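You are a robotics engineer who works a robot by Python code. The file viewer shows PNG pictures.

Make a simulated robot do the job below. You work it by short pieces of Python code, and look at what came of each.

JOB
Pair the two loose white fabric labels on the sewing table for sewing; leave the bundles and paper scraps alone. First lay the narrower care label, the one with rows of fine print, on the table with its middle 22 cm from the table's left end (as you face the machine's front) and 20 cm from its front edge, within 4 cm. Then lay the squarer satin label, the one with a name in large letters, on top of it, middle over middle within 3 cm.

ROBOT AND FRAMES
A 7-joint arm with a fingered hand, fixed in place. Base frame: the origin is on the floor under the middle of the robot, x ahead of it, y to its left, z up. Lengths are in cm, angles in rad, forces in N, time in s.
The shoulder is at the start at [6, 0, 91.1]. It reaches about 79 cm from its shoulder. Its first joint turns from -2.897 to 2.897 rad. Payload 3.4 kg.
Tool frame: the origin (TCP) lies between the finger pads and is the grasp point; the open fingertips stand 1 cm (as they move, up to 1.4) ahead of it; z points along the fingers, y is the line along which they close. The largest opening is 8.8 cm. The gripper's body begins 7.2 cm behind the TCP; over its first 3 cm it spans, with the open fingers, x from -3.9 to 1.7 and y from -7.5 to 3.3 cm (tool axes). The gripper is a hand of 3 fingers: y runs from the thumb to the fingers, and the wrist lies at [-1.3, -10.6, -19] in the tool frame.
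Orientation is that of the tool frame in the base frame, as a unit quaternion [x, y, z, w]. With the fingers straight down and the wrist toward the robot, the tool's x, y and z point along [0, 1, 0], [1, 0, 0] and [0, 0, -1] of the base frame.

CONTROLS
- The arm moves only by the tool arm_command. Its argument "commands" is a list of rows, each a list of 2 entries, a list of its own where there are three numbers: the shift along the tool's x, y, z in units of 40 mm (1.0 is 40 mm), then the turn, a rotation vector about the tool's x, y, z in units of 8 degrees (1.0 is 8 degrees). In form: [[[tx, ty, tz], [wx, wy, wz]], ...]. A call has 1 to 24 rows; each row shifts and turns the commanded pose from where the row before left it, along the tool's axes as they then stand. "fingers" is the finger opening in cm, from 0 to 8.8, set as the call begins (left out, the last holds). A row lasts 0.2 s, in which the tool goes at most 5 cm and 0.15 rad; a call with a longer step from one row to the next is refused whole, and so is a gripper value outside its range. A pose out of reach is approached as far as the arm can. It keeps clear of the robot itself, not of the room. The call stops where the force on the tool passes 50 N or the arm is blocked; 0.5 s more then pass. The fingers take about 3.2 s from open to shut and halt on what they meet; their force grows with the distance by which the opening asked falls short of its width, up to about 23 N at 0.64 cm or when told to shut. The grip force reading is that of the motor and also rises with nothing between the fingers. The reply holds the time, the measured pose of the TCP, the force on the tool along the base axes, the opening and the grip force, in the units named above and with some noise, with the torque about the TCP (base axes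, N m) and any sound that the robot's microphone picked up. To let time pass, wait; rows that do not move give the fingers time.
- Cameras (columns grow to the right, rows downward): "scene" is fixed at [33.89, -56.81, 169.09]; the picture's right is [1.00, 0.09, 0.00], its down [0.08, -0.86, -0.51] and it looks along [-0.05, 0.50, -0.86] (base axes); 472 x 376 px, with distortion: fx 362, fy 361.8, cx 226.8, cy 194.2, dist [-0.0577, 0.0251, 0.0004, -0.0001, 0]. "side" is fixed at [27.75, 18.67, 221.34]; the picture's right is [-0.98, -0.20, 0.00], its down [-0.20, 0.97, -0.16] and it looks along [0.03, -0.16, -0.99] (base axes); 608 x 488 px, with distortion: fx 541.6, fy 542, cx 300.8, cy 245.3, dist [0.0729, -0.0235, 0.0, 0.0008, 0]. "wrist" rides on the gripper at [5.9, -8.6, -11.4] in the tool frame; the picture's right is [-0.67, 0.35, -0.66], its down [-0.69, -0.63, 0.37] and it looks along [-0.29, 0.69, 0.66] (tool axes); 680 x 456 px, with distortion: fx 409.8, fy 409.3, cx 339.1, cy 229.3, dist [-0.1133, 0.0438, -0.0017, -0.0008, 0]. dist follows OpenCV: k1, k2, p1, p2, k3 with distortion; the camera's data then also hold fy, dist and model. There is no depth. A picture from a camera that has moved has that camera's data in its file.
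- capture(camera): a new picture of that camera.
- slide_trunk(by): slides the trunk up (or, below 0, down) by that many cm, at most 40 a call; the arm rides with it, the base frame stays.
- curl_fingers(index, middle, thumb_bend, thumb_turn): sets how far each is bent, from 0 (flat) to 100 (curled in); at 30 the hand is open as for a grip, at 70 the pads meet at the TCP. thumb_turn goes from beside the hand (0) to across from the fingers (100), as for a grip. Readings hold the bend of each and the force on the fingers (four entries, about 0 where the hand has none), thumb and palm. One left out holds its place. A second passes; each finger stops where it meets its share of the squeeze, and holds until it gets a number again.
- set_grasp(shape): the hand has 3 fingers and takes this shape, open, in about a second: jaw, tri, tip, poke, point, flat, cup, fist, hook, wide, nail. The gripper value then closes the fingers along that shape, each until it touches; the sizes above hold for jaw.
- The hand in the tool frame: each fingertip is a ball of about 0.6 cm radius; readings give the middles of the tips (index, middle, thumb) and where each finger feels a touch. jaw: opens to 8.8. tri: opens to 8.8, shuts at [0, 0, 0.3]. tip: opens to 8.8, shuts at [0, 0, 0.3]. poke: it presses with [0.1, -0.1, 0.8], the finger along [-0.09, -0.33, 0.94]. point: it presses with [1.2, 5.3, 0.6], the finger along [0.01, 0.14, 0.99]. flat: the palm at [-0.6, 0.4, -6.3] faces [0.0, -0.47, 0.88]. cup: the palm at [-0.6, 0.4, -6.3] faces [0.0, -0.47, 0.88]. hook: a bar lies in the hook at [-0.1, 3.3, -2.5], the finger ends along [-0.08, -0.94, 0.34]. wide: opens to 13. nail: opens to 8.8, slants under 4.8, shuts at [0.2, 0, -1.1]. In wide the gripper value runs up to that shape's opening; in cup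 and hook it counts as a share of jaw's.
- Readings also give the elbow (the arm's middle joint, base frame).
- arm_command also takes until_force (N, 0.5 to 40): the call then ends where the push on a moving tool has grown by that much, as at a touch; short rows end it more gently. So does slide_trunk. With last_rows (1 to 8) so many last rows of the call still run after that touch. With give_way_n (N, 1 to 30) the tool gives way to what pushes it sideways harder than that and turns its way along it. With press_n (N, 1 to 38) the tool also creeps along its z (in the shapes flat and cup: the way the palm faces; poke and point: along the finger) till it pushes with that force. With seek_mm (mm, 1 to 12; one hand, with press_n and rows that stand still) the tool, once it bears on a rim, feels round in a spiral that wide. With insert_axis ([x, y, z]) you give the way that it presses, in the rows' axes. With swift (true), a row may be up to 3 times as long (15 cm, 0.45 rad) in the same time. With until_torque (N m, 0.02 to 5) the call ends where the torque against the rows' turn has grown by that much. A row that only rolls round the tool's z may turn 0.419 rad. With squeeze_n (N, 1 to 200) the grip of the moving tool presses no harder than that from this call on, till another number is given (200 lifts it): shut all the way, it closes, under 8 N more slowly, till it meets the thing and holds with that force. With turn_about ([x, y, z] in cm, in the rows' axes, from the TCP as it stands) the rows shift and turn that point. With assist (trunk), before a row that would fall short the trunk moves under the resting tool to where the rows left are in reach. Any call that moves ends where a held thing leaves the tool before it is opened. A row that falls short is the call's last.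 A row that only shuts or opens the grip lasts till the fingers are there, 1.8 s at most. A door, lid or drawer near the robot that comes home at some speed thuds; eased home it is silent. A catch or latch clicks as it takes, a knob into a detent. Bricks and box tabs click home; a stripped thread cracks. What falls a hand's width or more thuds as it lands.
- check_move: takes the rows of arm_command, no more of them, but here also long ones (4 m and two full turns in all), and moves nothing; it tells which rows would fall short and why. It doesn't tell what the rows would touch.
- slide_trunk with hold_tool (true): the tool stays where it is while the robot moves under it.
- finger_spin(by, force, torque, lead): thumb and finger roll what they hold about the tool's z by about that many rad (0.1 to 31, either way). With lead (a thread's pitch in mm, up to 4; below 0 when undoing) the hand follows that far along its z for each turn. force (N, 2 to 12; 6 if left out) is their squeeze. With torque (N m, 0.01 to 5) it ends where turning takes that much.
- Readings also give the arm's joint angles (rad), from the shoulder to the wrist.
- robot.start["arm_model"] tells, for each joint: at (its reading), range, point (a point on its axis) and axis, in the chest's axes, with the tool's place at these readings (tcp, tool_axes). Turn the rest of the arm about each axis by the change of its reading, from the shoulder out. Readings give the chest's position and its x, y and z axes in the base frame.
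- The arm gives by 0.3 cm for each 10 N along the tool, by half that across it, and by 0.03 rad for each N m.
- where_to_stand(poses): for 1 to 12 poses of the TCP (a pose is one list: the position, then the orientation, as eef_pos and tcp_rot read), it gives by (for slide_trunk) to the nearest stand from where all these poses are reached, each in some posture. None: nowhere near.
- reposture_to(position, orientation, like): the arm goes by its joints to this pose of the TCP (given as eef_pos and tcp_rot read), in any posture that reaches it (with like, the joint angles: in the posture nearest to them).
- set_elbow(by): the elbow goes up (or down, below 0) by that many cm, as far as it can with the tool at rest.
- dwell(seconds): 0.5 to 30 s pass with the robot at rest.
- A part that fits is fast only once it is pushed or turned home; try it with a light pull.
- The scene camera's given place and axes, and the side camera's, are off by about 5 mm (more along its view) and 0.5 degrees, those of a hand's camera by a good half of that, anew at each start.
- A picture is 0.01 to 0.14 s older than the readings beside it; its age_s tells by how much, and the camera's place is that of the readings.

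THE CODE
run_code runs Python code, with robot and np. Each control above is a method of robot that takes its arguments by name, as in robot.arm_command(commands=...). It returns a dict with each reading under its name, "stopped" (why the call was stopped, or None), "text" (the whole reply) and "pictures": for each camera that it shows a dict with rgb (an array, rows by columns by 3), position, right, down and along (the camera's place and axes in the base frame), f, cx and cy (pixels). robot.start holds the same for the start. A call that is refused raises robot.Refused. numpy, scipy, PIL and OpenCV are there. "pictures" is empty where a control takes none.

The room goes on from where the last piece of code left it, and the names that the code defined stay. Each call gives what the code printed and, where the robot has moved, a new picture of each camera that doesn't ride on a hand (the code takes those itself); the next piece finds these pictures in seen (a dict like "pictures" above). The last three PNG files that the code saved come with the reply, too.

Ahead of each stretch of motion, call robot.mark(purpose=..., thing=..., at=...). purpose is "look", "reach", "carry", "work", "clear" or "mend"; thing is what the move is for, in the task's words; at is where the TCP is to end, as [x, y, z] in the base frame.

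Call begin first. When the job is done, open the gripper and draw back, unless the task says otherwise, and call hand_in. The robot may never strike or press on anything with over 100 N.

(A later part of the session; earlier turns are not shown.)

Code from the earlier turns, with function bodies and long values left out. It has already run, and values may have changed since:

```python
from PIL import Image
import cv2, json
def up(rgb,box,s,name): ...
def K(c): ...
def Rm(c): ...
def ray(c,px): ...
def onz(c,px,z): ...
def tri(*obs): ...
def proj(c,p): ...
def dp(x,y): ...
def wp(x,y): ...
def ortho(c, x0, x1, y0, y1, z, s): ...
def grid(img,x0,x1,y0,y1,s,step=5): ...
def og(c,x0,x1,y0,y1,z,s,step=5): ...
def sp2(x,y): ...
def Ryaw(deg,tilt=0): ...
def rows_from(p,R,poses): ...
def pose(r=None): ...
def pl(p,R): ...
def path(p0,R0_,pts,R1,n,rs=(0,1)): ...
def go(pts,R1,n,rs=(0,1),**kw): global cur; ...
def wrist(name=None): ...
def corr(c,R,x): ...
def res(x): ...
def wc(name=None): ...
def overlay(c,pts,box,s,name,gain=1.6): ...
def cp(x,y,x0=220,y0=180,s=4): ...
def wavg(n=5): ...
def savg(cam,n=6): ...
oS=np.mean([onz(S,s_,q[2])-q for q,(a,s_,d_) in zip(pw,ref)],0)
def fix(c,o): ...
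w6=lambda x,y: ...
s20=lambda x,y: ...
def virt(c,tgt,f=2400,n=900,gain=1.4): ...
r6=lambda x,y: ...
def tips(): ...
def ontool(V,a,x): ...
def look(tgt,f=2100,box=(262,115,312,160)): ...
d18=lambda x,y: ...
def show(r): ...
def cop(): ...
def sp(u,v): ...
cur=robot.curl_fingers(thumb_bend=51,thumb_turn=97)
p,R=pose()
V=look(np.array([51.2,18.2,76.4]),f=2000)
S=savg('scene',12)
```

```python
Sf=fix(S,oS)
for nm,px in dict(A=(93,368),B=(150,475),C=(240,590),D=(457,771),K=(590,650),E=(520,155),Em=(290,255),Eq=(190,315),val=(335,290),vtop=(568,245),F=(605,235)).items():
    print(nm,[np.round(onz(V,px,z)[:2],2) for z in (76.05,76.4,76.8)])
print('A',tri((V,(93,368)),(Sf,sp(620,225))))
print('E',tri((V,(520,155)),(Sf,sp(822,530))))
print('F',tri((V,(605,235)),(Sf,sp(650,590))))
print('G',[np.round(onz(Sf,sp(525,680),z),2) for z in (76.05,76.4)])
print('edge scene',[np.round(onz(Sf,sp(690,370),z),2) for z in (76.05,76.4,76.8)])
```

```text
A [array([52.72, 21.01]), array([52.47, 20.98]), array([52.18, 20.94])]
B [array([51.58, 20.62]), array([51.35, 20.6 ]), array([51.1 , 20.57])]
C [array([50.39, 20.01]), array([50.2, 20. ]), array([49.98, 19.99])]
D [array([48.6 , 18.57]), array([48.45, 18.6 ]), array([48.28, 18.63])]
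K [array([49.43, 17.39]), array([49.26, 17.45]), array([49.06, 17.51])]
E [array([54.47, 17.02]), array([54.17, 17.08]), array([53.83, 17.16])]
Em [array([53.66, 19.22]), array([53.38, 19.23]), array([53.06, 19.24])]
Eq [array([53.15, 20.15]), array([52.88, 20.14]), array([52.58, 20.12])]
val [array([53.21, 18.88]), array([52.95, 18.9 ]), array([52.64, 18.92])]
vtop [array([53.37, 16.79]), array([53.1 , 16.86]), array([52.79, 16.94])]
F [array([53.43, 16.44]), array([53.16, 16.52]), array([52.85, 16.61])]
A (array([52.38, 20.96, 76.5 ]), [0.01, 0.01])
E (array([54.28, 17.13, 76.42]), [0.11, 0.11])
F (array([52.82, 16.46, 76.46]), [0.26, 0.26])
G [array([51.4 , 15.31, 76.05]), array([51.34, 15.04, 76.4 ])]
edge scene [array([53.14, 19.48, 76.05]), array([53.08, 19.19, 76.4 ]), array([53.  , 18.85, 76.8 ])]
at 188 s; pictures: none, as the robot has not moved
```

```python
robot.mark(purpose='reach',thing='satin label',at=[53.0,18.4,77.05])
cur=robot.curl_fingers(index=59,thumb_bend=70,thumb_turn=96); show(cur)
R1=Ryaw(26,0.5)
th=np.array(cur['fingertips'][2]); 
T=np.array([52.15,18.5,76.75])-R1.apply(th); print(T)
go([[T[0]-0.05,T[1]-0.1,78.1],[T[0],T[1],77.6],[T[0],T[1],T[2]-0.15]],R1,9,rs=(0,0.6),until_force=2.5); tips(); cop()
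V=virt(wc(),np.array([52.2,18.5,76.4]),2300,n=900); Image.fromarray(V['rgb']).save('a.png')
S=savg('scene',3); up(S['rgb'],(280,125,320,160),22,'b.png')
```

```text
{'stopped': None, 'time_s': 188.9, 'eef_pos': [52.33, 16.95, 78.26], 'force': [-0.3, 0.4, -0.5], 'ft_torque': [-0.01, -0.01, -0.03], 'bend': [59.0, 0.0, 71.0, 99.0], 'finger forces': [0.0, 0.1, 0.0, 0.0, 0.0, 0.1], 'fingertips': [[0.58, 1.77, 0.21], [-0.87, 8.88, -1.69], [0.37, -0.59, 0.24]]}
  !! mean force: [-0.04, 0.1, 0.2]
[52.84 18.43 76.98]
{'stopped': "stopped in row 9: the force on the tool changed by as much as was asked; the commanded pose now lies on the row's line, as far along as the tool got", 'time_s': 191.6, 'eef_pos': [52.78, 18.58, 77.04], 'force': [0.7, 0.3, 1.5], 'ft_torque': [0.04, 0.02, -0.02], 'bend': [59.0, 0.0, 73.0, 99.0], 'finger forces': [1.3, 0.1, 0.1, 0.0, 0.0, 0.0], 'fingertips': [[0.58, 1.77, 0.21], [-0.87, 8.88, -1.69], [0.45, -0.49, 0.2]]}
  !! touch: [[0.78, 1.87, 1.04], -, -]
  !! stopped in row 9: the force on the tool changed by as much as was asked; the commanded pose now lies on the row's line, as far along as the tool got
tips [array([54.12, 19.88, 76.82]), array([61.15, 21.69, 78.68]), array([52.14, 18.77, 76.84])]
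CoP tool [ 3.01 -0.54  0.01]
at 192 s; pictures: scene, side, a.png, b.png
```

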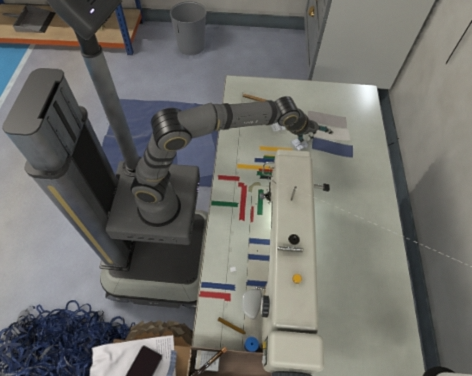

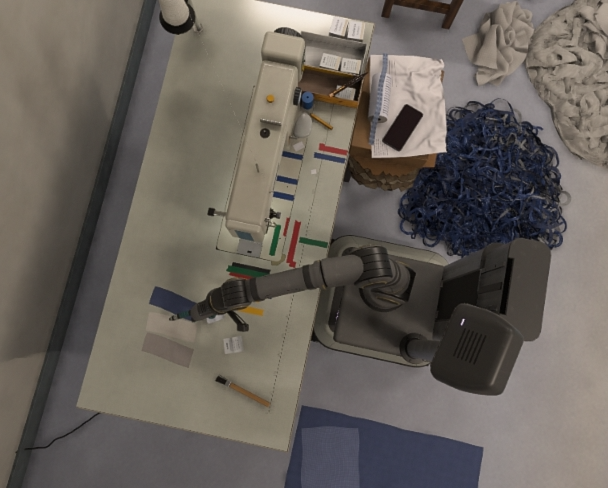

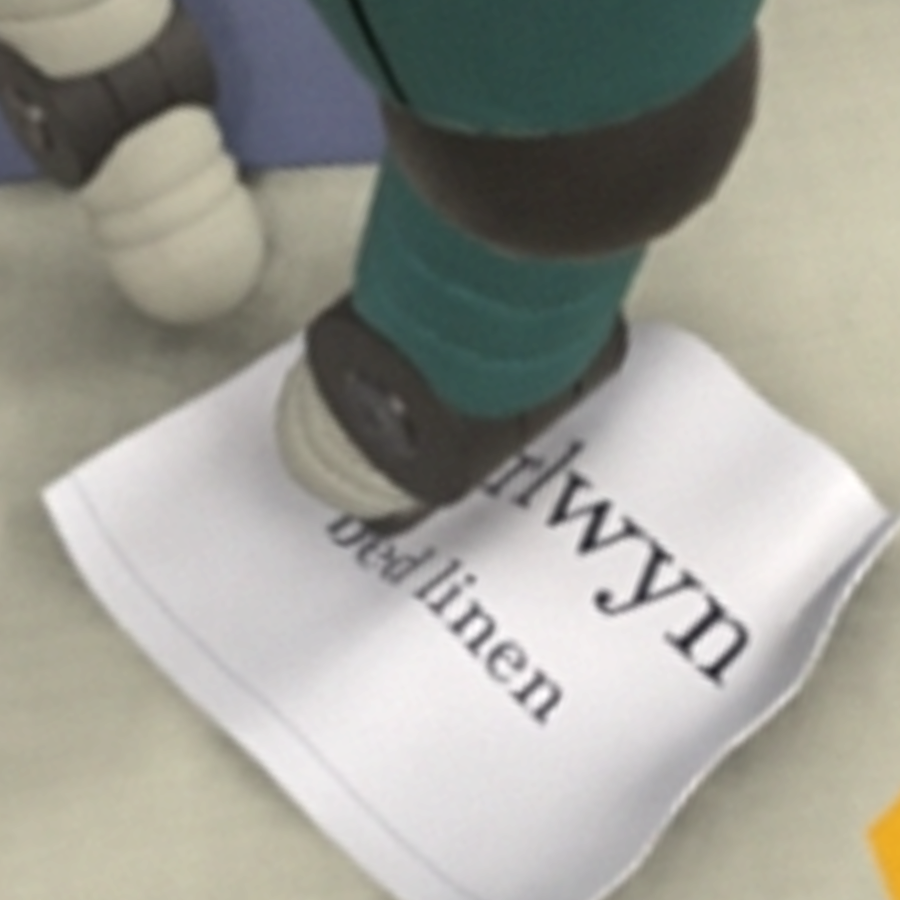

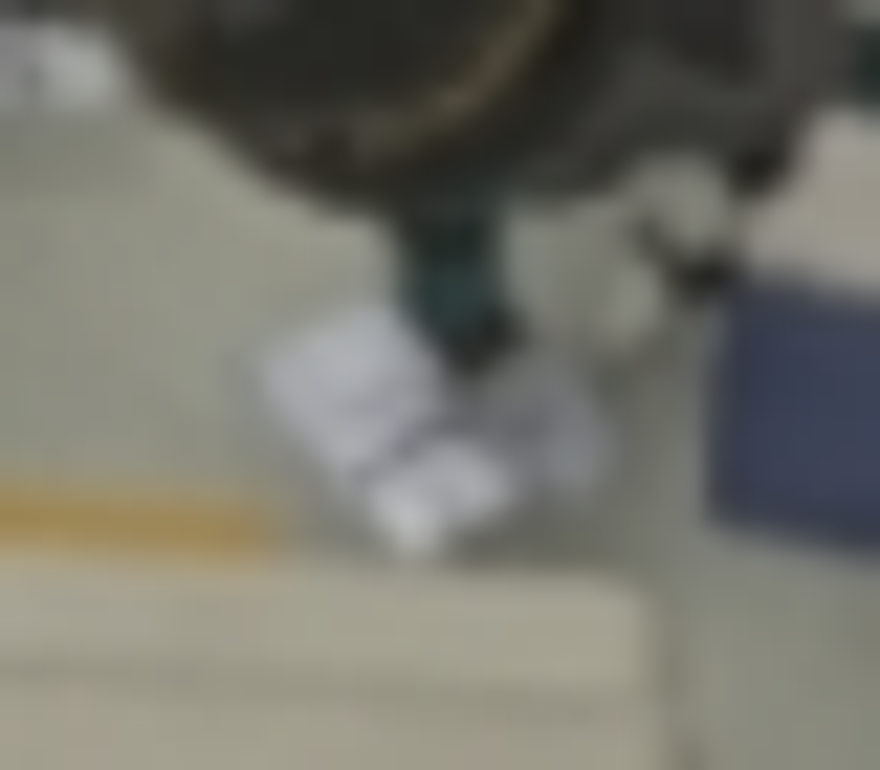

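```python
robot.mark(purpose='reach',thing='satin label',at=[52.8,18.55,77.0])
cur=robot.arm_command(commands=[[[0,0,0],[-1.5/8,0,0]]]*2,press_n=4,turn_about=[0.5,0,1.0]); show(cur); tips(); cop()
V0=virt(wc(),np.array([52.4,18.8,76.4]),2400,n=800)
cur=robot.curl_fingers(index=67); show(cur); tips()
V1=virt(wc(),np.array([52.4,18.8,76.4]),2400,n=800)
Image.fromarray(np.hstack([V0['rgb'],V1['rgb']])).save('a.png')
S=savg('scene',3); up(S['rgb'],(280,125,320,160),22,'b.png')
```

```text
{'stopped': None, 'time_s': 192.6, 'eef_pos': [52.7, 18.59, 77.04], 'force': [0.6, 0.8, 2.8], 'ft_torque': [-0.01, -0.01, 0.0], 'bend': [58.0, 0.0, 69.0, 99.0], 'finger forces': [0.0, 0.0, 0.0, 0.1, 0.6, 0.1], 'fingertips': [[0.5, 1.92, 0.42], [-0.87, 8.88, -1.69], [0.33, -0.67, 0.21]]}
  !! touch: [-, -, [0.81, -0.93, 1.02]]
tips [array([54.22, 19.89, 76.71]), array([60.99, 21.67, 79.12]), array([51.96, 18.6 , 76.8 ])]
CoP tool [-0.64 -0.15 -0.01]
{'stopped': None, 'time_s': 194.1, 'eef_pos': [52.67, 18.57, 77.01], 'force': [0.4, 0.9, 2.4], 'ft_torque': [0.02, -0.02, -0.01], 'bend': [70.0, 0.0, 69.0, 99.0], 'finger forces': [0.0, 0.0, 0.0, 0.1, 0.0, 0.0], 'fingertips': [[0.38, 0.72, 0.35], [-0.87, 8.88, -1.69], [0.54, -0.54, 0.19]]}
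  !! mean force: [0.66, 0.31, 2.52]
tips [array([53.16, 19.24, 76.69]), array([60.96, 21.65, 79.09]), array([51.96, 18.82, 76.8 ])]
at 194 s; pictures: scene, side, a.png, b.png
```

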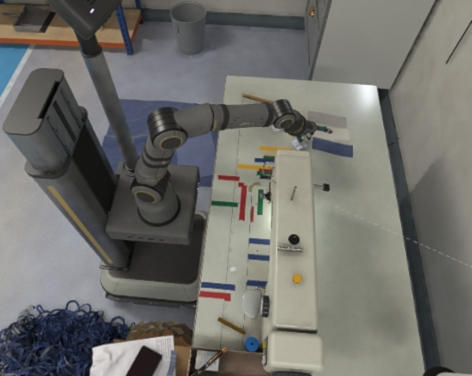

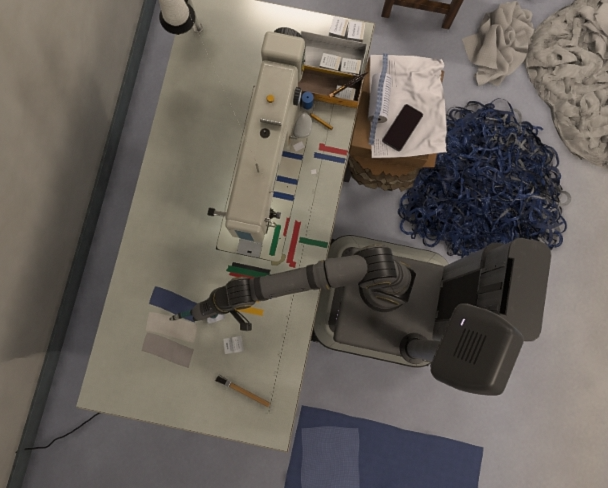

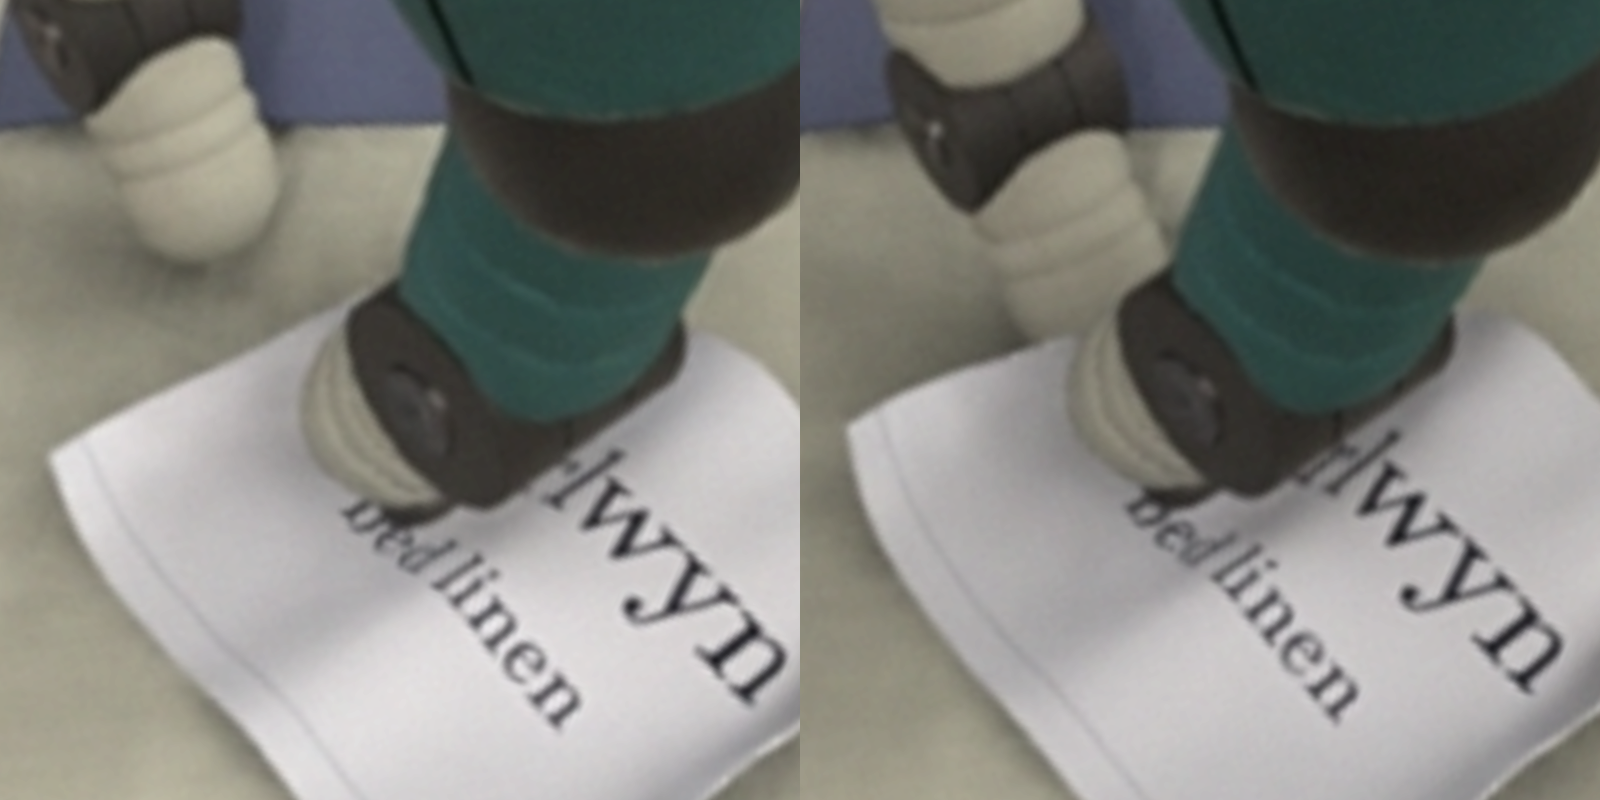

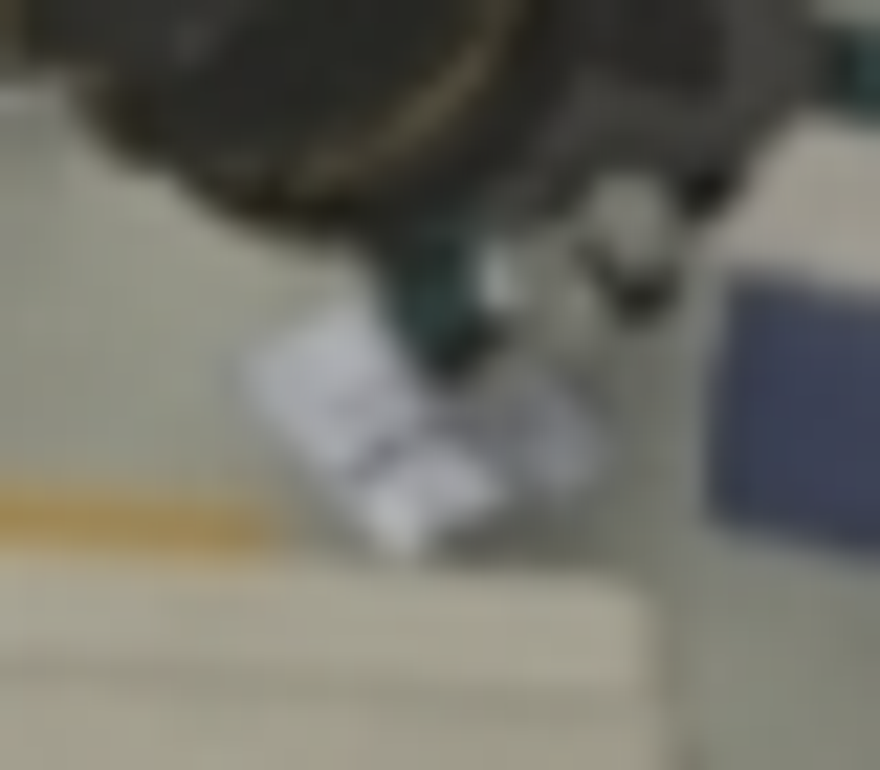

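```python
p,R=pose()
V1=virt(wavg(4),np.array([52.5,19.0,76.6]),4500,n=900)
im=V1['rgb'].copy()
for t in (cur['fingertips'][0],cur['fingertips'][2]):
    q=p+R.apply(t); u=proj(V1,q)[0]; r=0.6/np.linalg.norm(q-V1['position'])*4500
    cv2.circle(im,(int(u[0]),int(u[1])),int(r),(255,0,0),1)
for z,col in ((76.4,(0,0,255)),(76.75,(0,255,0)),(77.1,(255,0,255))):
    a=p+R.apply([2.7,0.1,0]); b=p+R.apply([0.45,0.1,0]); a[2]=b[2]=z
    ua,ub=proj(V1,[a,b]); cv2.line(im,tuple(int(x) for x in ua),tuple(int(x) for x in ub),col,1)
Image.fromarray(im).save('a.png')
```

```text
at 194 s; pictures: a.png
```

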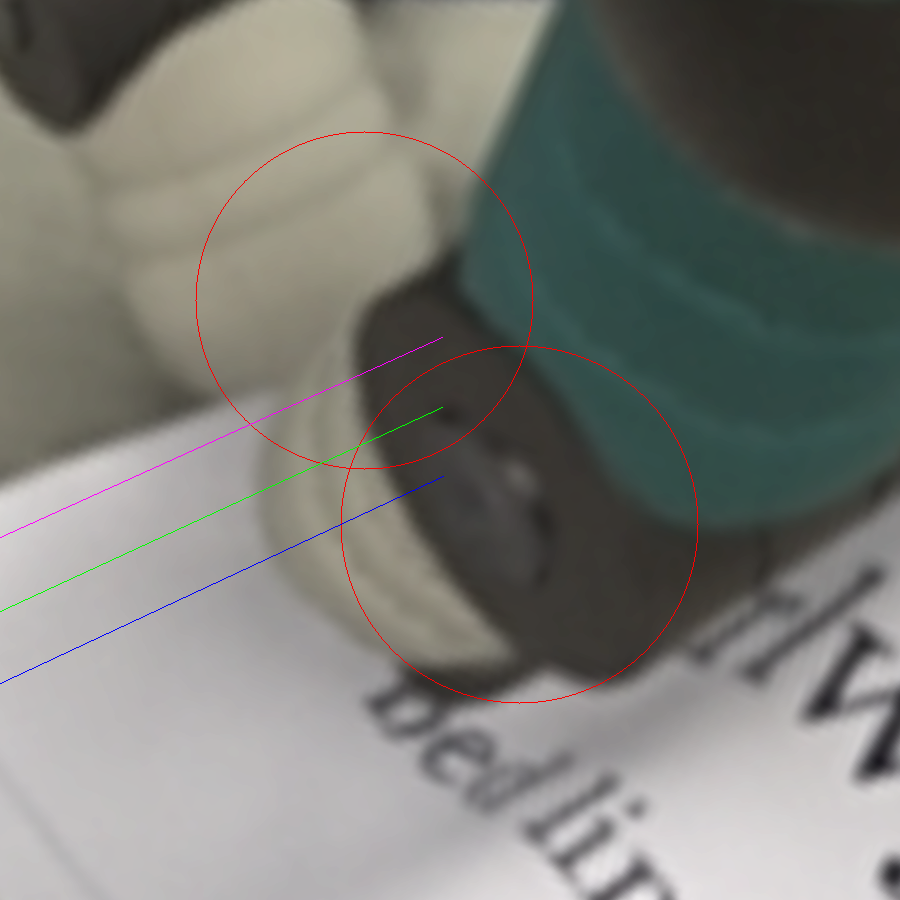

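```python
cur=robot.curl_fingers(index=69); show(cur)
robot.mark(purpose='carry',thing='satin label',at=[46.0,25.2,77.6])
p,R=pose()
go([p+np.array([-0.05,0.05,1.0]),p+np.array([-0.5,0.5,2.4])],Ryaw(26,-1),7); tips()
V=look(pose()[0]+np.array([-1.2,-0.5,-0.7]),f=1900,box=(268,115,318,160))
```

```text
{'stopped': None, 'time_s': 195.8, 'eef_pos': [52.66, 18.58, 77.04], 'force': [-1.8, 0.9, 3.9], 'ft_torque': [0.02, -0.02, -0.01], 'bend': [68.0, 0.0, 71.0, 99.0], 'finger forces': [2.4, 0.0, 0.1, 0.0, 0.1, 0.0], 'fingertips': [[0.41, 0.82, 0.32], [-0.87, 8.88, -1.69], [0.54, -0.54, 0.19]]}
  !! mean force: [-0.12, -0.03, 2.9]
  !! touch: [[0.74, 0.92, 1.05], -, -]
{'stopped': None, 'time_s': 197.7, 'eef_pos': [52.18, 18.99, 79.25], 'force': [0.2, -0.5, 0.4], 'ft_torque': [-0.02, -0.03, -0.02], 'bend': [68.0, 0.0, 71.0, 99.0], 'finger forces': [0.0, 0.0, 0.0, 0.0, 0.1, 0.0], 'fingertips': [[0.49, 0.73, 0.43], [-0.87, 8.88, -1.69], [0.51, -0.48, 0.27]]}
tips [array([52.63, 19.75, 78.83]), array([60.52, 22.1 , 81.06]), array([51.53, 19.24, 78.97])]
tips [array([52.63, 19.75, 78.83]), array([60.52, 22.1 , 81.06]), array([51.53, 19.24, 78.97])]
at 198 s; pictures: scene, side, a.png, b.png
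```

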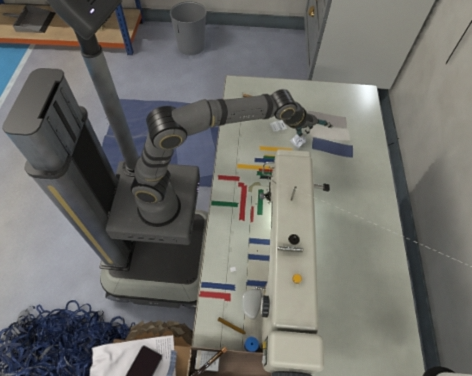

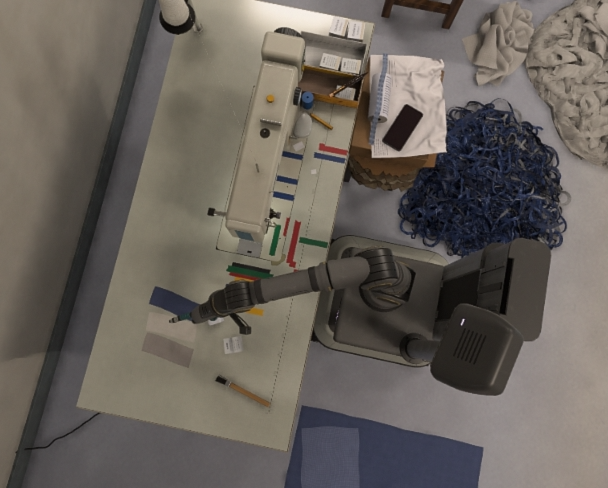

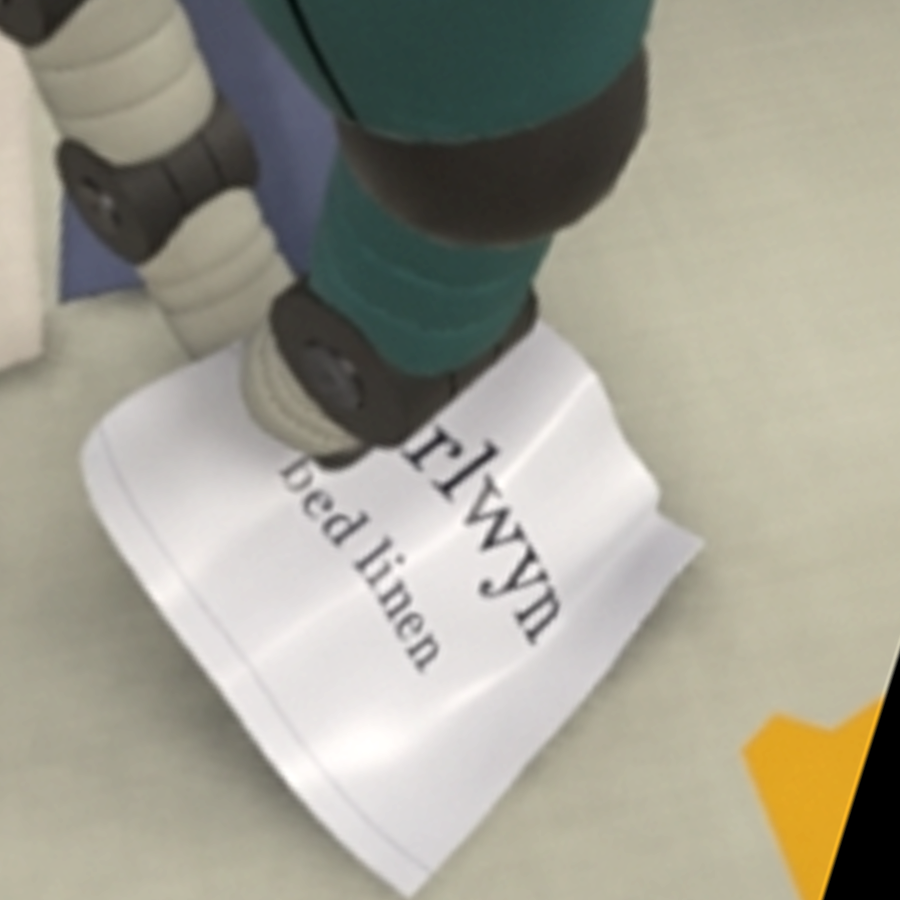

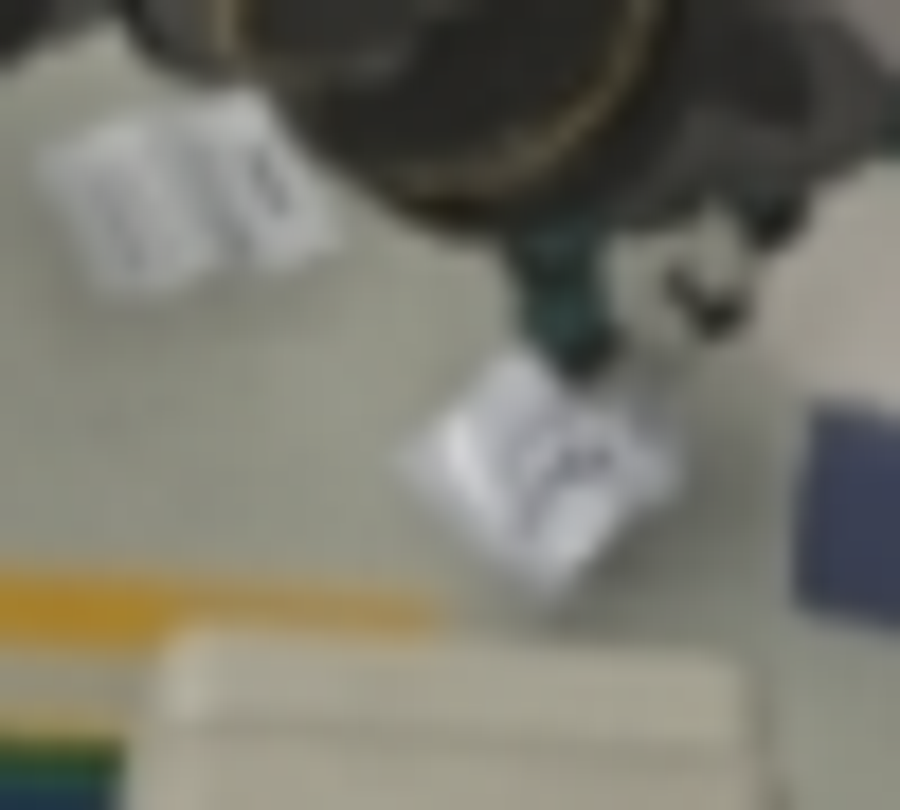

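```python
S=savg('scene',8); Sf=fix(S,oS)
def sp(u,v): return (268+u/18-0.5,115+v/18-0.5)
p,R=pose()
for nm,a,b in (('D',(410,897),(390,462)),('G',(706,542),(552,608))):
    q,e=tri((V,a),(Sf,sp(*b))); print(nm,np.round(q,2),e,'tool',np.round(R.inv().apply(q-p),2))
cs=np.array([onz(Sf,sp(*b),76.1) for b in [(25,150),(105,305),(350,245),(260,85)]]); print(cs,cs.mean(0))
im=og(Sf,38,52,19,32,76.1,60,2)
(im if isinstance(im,Image.Image) else Image.fromarray(im)).save('c.png')
```

```text
D [48.46 19.38 75.66] [0.15, 0.15] tool [ 2.01 -3.22  3.53]
G [51.21 15.93 76.04] [0.05, 0.05] tool [-2.31 -2.25  3.19]
[[41.4  25.8  76.1 ]
 [42.99 22.15 76.1 ]
 [47.5  24.03 76.1 ]
 [45.79 27.84 76.1 ]] [44.42 24.96 76.1 ]
at 198 s; pictures: c.png
```

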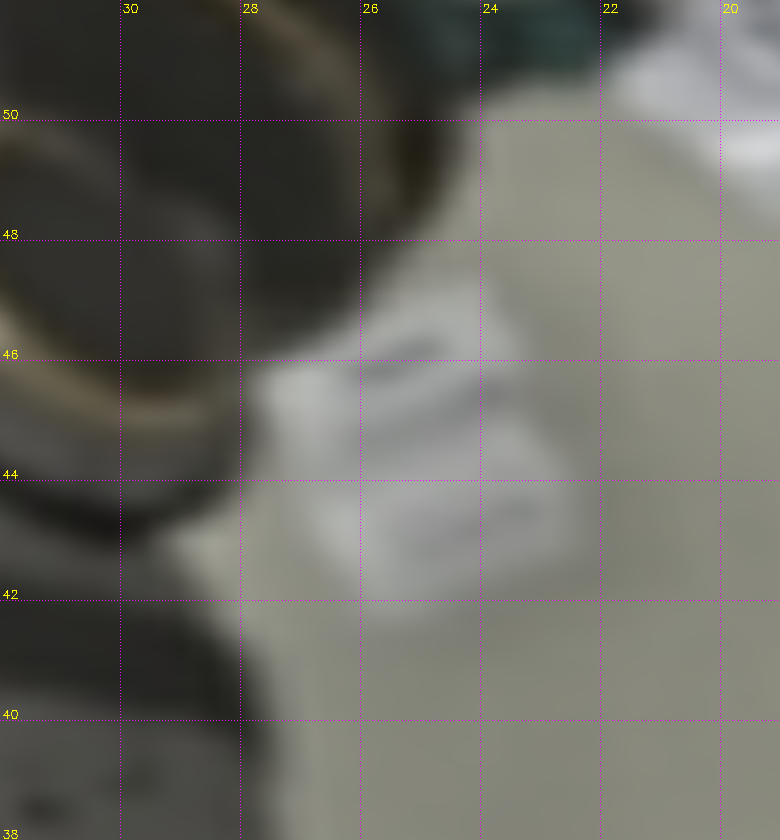

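```python
robot.mark(purpose='carry',thing='satin label',at=[45.65,25.2,77.6])
go([[51.6,19.3,81.0],[48.8,21.6,82.0],[44.7,24.8,81.5]],Ryaw(14,3),14,rs=(0.2,0.95)); tips()
V=look(np.array([43.8,24.6,78.0]),f=1500,box=(258,105,303,145))
```

```text
{'stopped': None, 'time_s': 200.8, 'eef_pos': [44.63, 24.89, 81.52], 'force': [0.2, 0.0, 0.1], 'ft_torque': [-0.01, 0.0, 0.03], 'bend': [68.0, 0.0, 71.0, 99.0], 'finger forces': [0.0, 0.1, 0.0, 0.1, 0.1, 0.0], 'fingertips': [[0.49, 0.73, 0.43], [-0.87, 8.88, -1.69], [0.51, -0.48, 0.27]]}
tips [array([45.2 , 25.54, 81.06]), array([53.53, 26.17, 82.79]), array([44.03, 25.27, 81.27])]
tips [array([45.2 , 25.54, 81.06]), array([53.53, 26.17, 82.79]), array([44.03, 25.27, 81.27])]
at 201 s; pictures: scene, side, a.png, b.png
```

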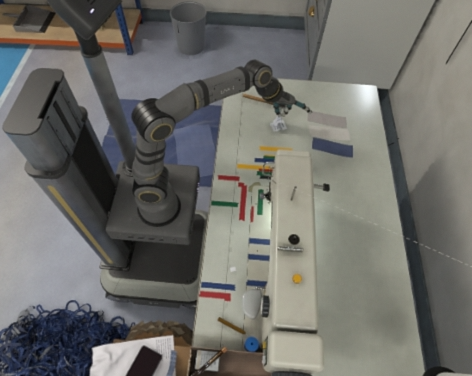

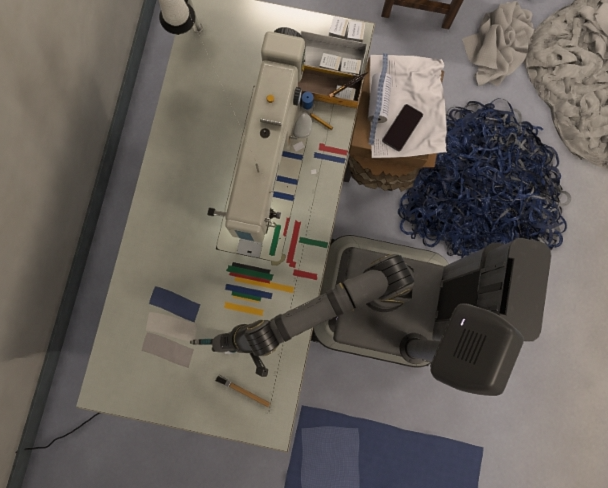

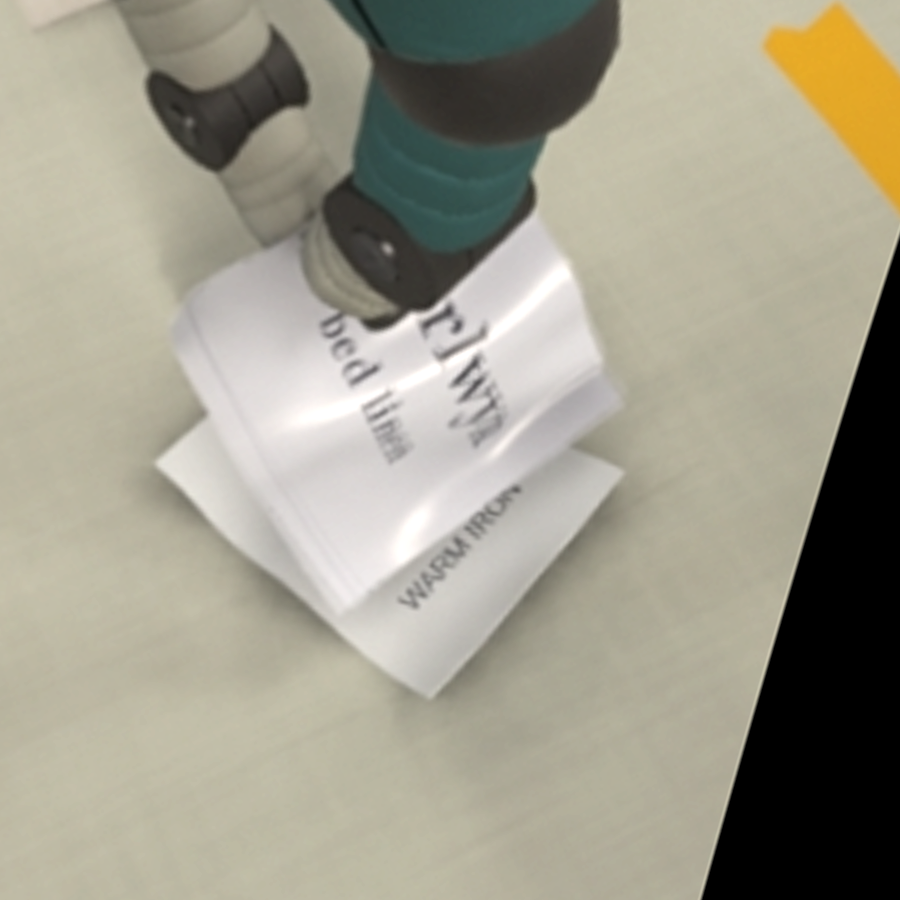

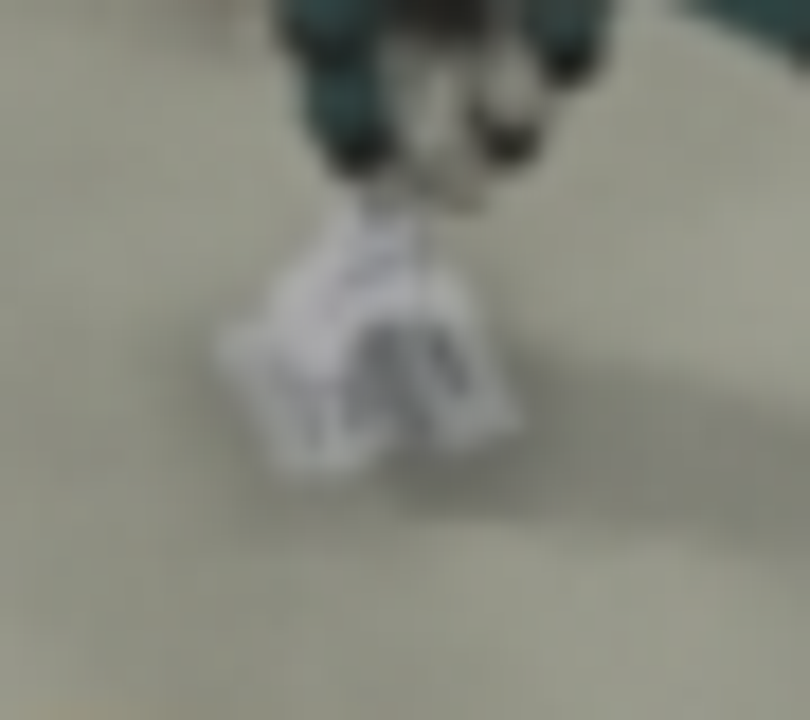

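```python
p,R=pose()
S=savg('scene',8); Sf=fix(S,oS)
cc={nm:onz(V,px,76.05) for nm,px in dict(nl=(430,699),nr=(626,470),fl=(155,464)).items()}; print(cc, (cc['nr']+cc['fl'])/2)
for nm,px in dict(D=(345,612),G=(625,405)).items():
    for z in (77.2,77.6,78.0,78.4):
        q=onz(V,px,z); u=proj(Sf,q)[0]
        print(nm,np.round(q,2),'tool',np.round(R.inv().apply(q-p),2),'scene crop',np.round((u+0.5-np.array([258,105]))*18))
```

```text
{'nl': array([41.79, 25.9 , 76.05]), 'nr': array([43.47, 22.14, 76.05]), 'fl': array([46.41, 27.67, 76.05])} [44.94 24.91 76.05]
D [42.82 26.49 77.2 ] tool [ 1.97 -1.18  4.39] scene crop [288. 268.]
D [42.64 26.54 77.6 ] tool [ 2.06 -1.35  4.  ] scene crop [281. 250.]
D [42.47 26.6  78.  ] tool [ 2.16 -1.52  3.6 ] scene crop [274. 233.]
D [42.3  26.65 78.4 ] tool [ 2.25 -1.7   3.21] scene crop [267. 215.]
G [43.79 22.11 77.2 ] tool [-2.52 -1.28  4.37] scene crop [336. 451.]
G [43.59 22.27 77.6 ] tool [-2.32 -1.45  3.98] scene crop [327. 429.]
G [43.4  22.43 78.  ] tool [-2.11 -1.62  3.59] scene crop [319. 407.]
G [43.2  22.59 78.4 ] tool [-1.9  -1.79  3.2 ] scene crop [311. 385.]
at 201 s; pictures: none, as the robot has not moved
```

```python
u=np.array([np.cos(np.radians(22.5)),np.sin(np.radians(22.5)),0]); F0=np.array([42.72,24.06,0])
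pts=[F0+u*a+np.array([0,0,z]) for a,z in [(1.45,80.5),(1.6,79.85),(2.37,79.4),(3.14,78.72),(3.75,77.7)]]
robot.mark(purpose='carry',thing='satin label',at=[float(x) for x in pts[-1]])
go(pts,Ryaw(22.5,3),14,rs=(0,0.3)); tips()
V=look(np.array([44.8,24.9,76.5]),f=1900,box=(258,105,303,145))
```

```text
{'stopped': None, 'time_s': 204.5, 'eef_pos': [46.34, 25.53, 77.71], 'force': [0.4, -1.0, -0.1], 'ft_torque': [0.0, -0.01, 0.0], 'bend': [68.0, 0.0, 71.0, 99.0], 'finger forces': [0.1, 0.0, 0.0, 0.0, 0.0, 0.1], 'fingertips': [[0.49, 0.73, 0.43], [-0.87, 8.88, -1.69], [0.51, -0.48, 0.27]]}
tips [array([46.8 , 26.26, 77.24]), array([54.94, 28.2 , 78.91]), array([45.69, 25.81, 77.47])]
tips [array([46.8 , 26.26, 77.24]), array([54.94, 28.2 , 78.91]), array([45.69, 25.81, 77.47])]
at 204 s; pictures: scene, side, a.png, b.png
```

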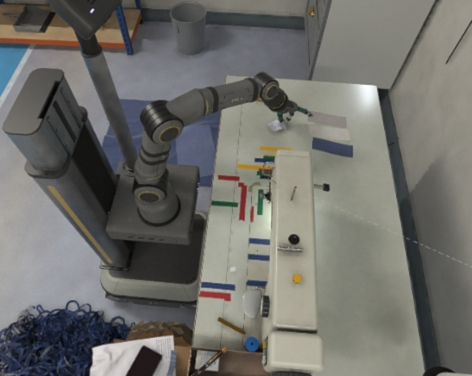

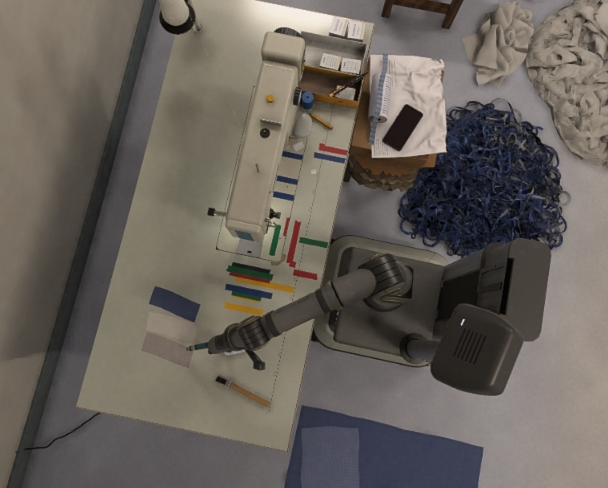

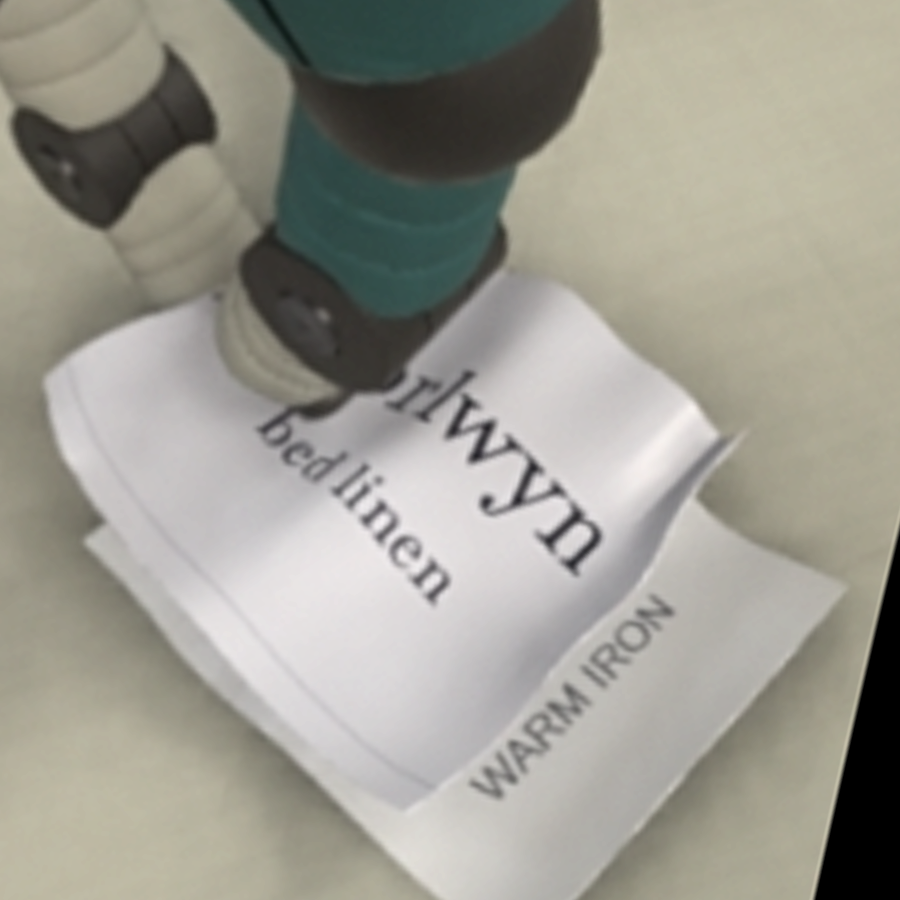

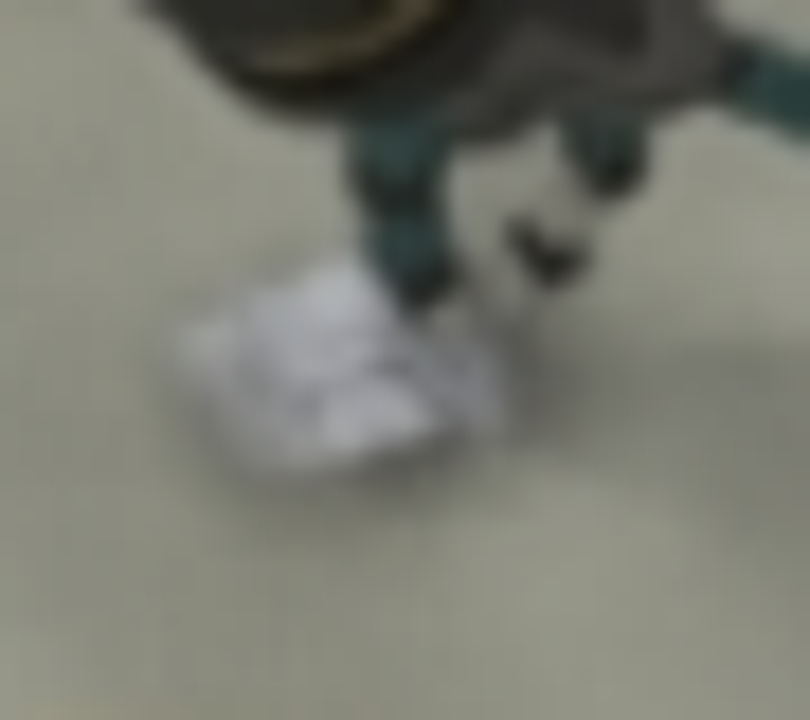

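```python
cc={nm:onz(V,px,76.05) for nm,px in dict(nr=(848,588),fl=(85,541)).items()}; print(cc,(cc['nr']+cc['fl'])/2)
for nm,px,zs in (('D',(402,810),(76.2,76.5)),('G',(748,430),(76.5,76.9)),('A',(45,380),(77.0,77.4))):
    print(nm,[np.round(onz(V,px,z),2) for z in zs])
S=savg('scene',8); Sf=fix(S,oS)
im=og(Sf,38,52,19,32,76.1,60,2)
(im if isinstance(im,Image.Image) else Image.fromarray(im)).save('c.png')
```

```text
{'nr': array([42.67, 22.28, 76.05]), 'fl': array([45.33, 27.91, 76.05])} [44.   25.09 76.05]
D [array([42.12, 26.32, 76.2 ]), array([42.  , 26.36, 76.5 ])]
G [array([44.1 , 22.54, 76.5 ]), array([43.87, 22.71, 76.9 ])]
A [array([46.3 , 27.82, 77.  ]), array([46.  , 27.82, 77.4 ])]
at 204 s; pictures: c.png
```

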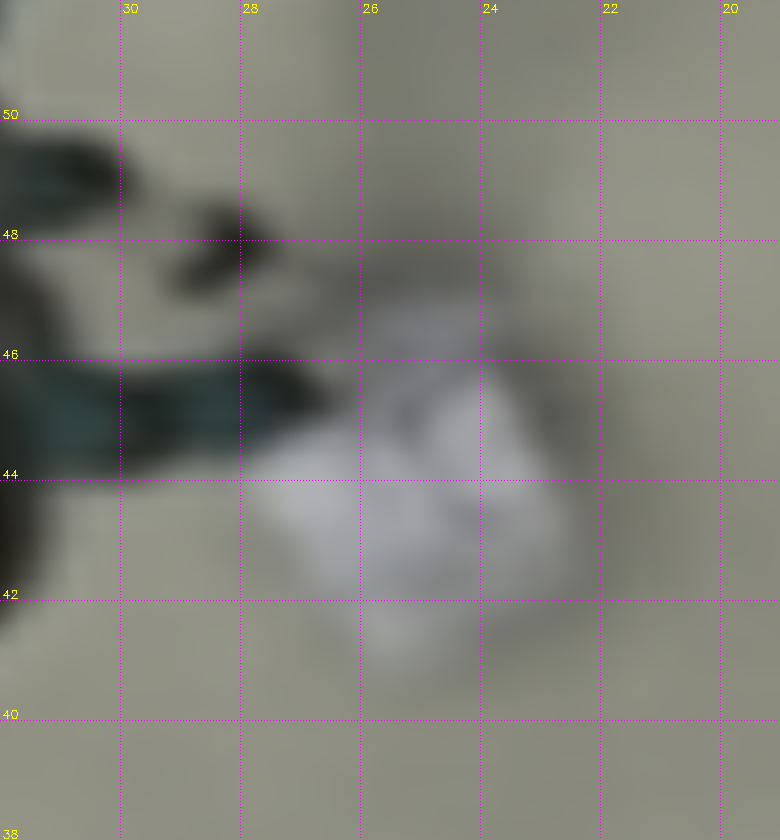

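```python
p,R=pose()
robot.mark(purpose='clear',thing='satin label',at=[float(p[0]),float(p[1]),81.0])
cur=robot.curl_fingers(index=48); show(cur)
V0=virt(wc(),np.array([44.8,25.1,76.5]),1600,n=800)
go([[p[0],p[1],81.0]],Ryaw(22.5,3),6); tips()
V=virt(wavg(3),np.array([44.8,25.1,76.5]),1900,n=800)
Image.fromarray(np.hstack([V0['rgb'],V['rgb']])).save('a.png')
S=savg('scene',8); up(S['rgb'],(258,105,303,145),18,'b.png')
```

```text
{'stopped': None, 'time_s': 205.8, 'eef_pos': [46.33, 25.5, 77.7], 'force': [0.0, 0.1, 0.2], 'ft_torque': [0.01, 0.01, -0.01], 'bend': [53.0, 0.0, 71.0, 99.0], 'finger forces': [0.0, 0.0, 0.0, 0.0, 0.0, 0.1], 'fingertips': [[0.54, 2.47, 0.27], [-0.87, 8.88, -1.69], [0.45, -0.53, 0.09]]}
  !! mean force: [-0.06, 0.07, -0.22]
{'stopped': None, 'time_s': 207.5, 'eef_pos': [46.44, 25.53, 81.05], 'force': [-0.7, 0.4, 0.5], 'ft_torque': [-0.03, -0.01, -0.01], 'bend': [48.0, 0.0, 71.0, 99.0], 'finger forces': [0.1, 0.0, 0.0, 0.1, 0.1, 0.1], 'fingertips': [[0.51, 3.02, 0.32], [-0.87, 8.88, -1.69], [0.51, -0.48, 0.26]]}
tips [array([49.02, 27.14, 80.57]), array([55.06, 28.12, 82.26]), array([45.79, 25.82, 80.82])]
at 207 s; pictures: scene, side, a.png, b.png
```

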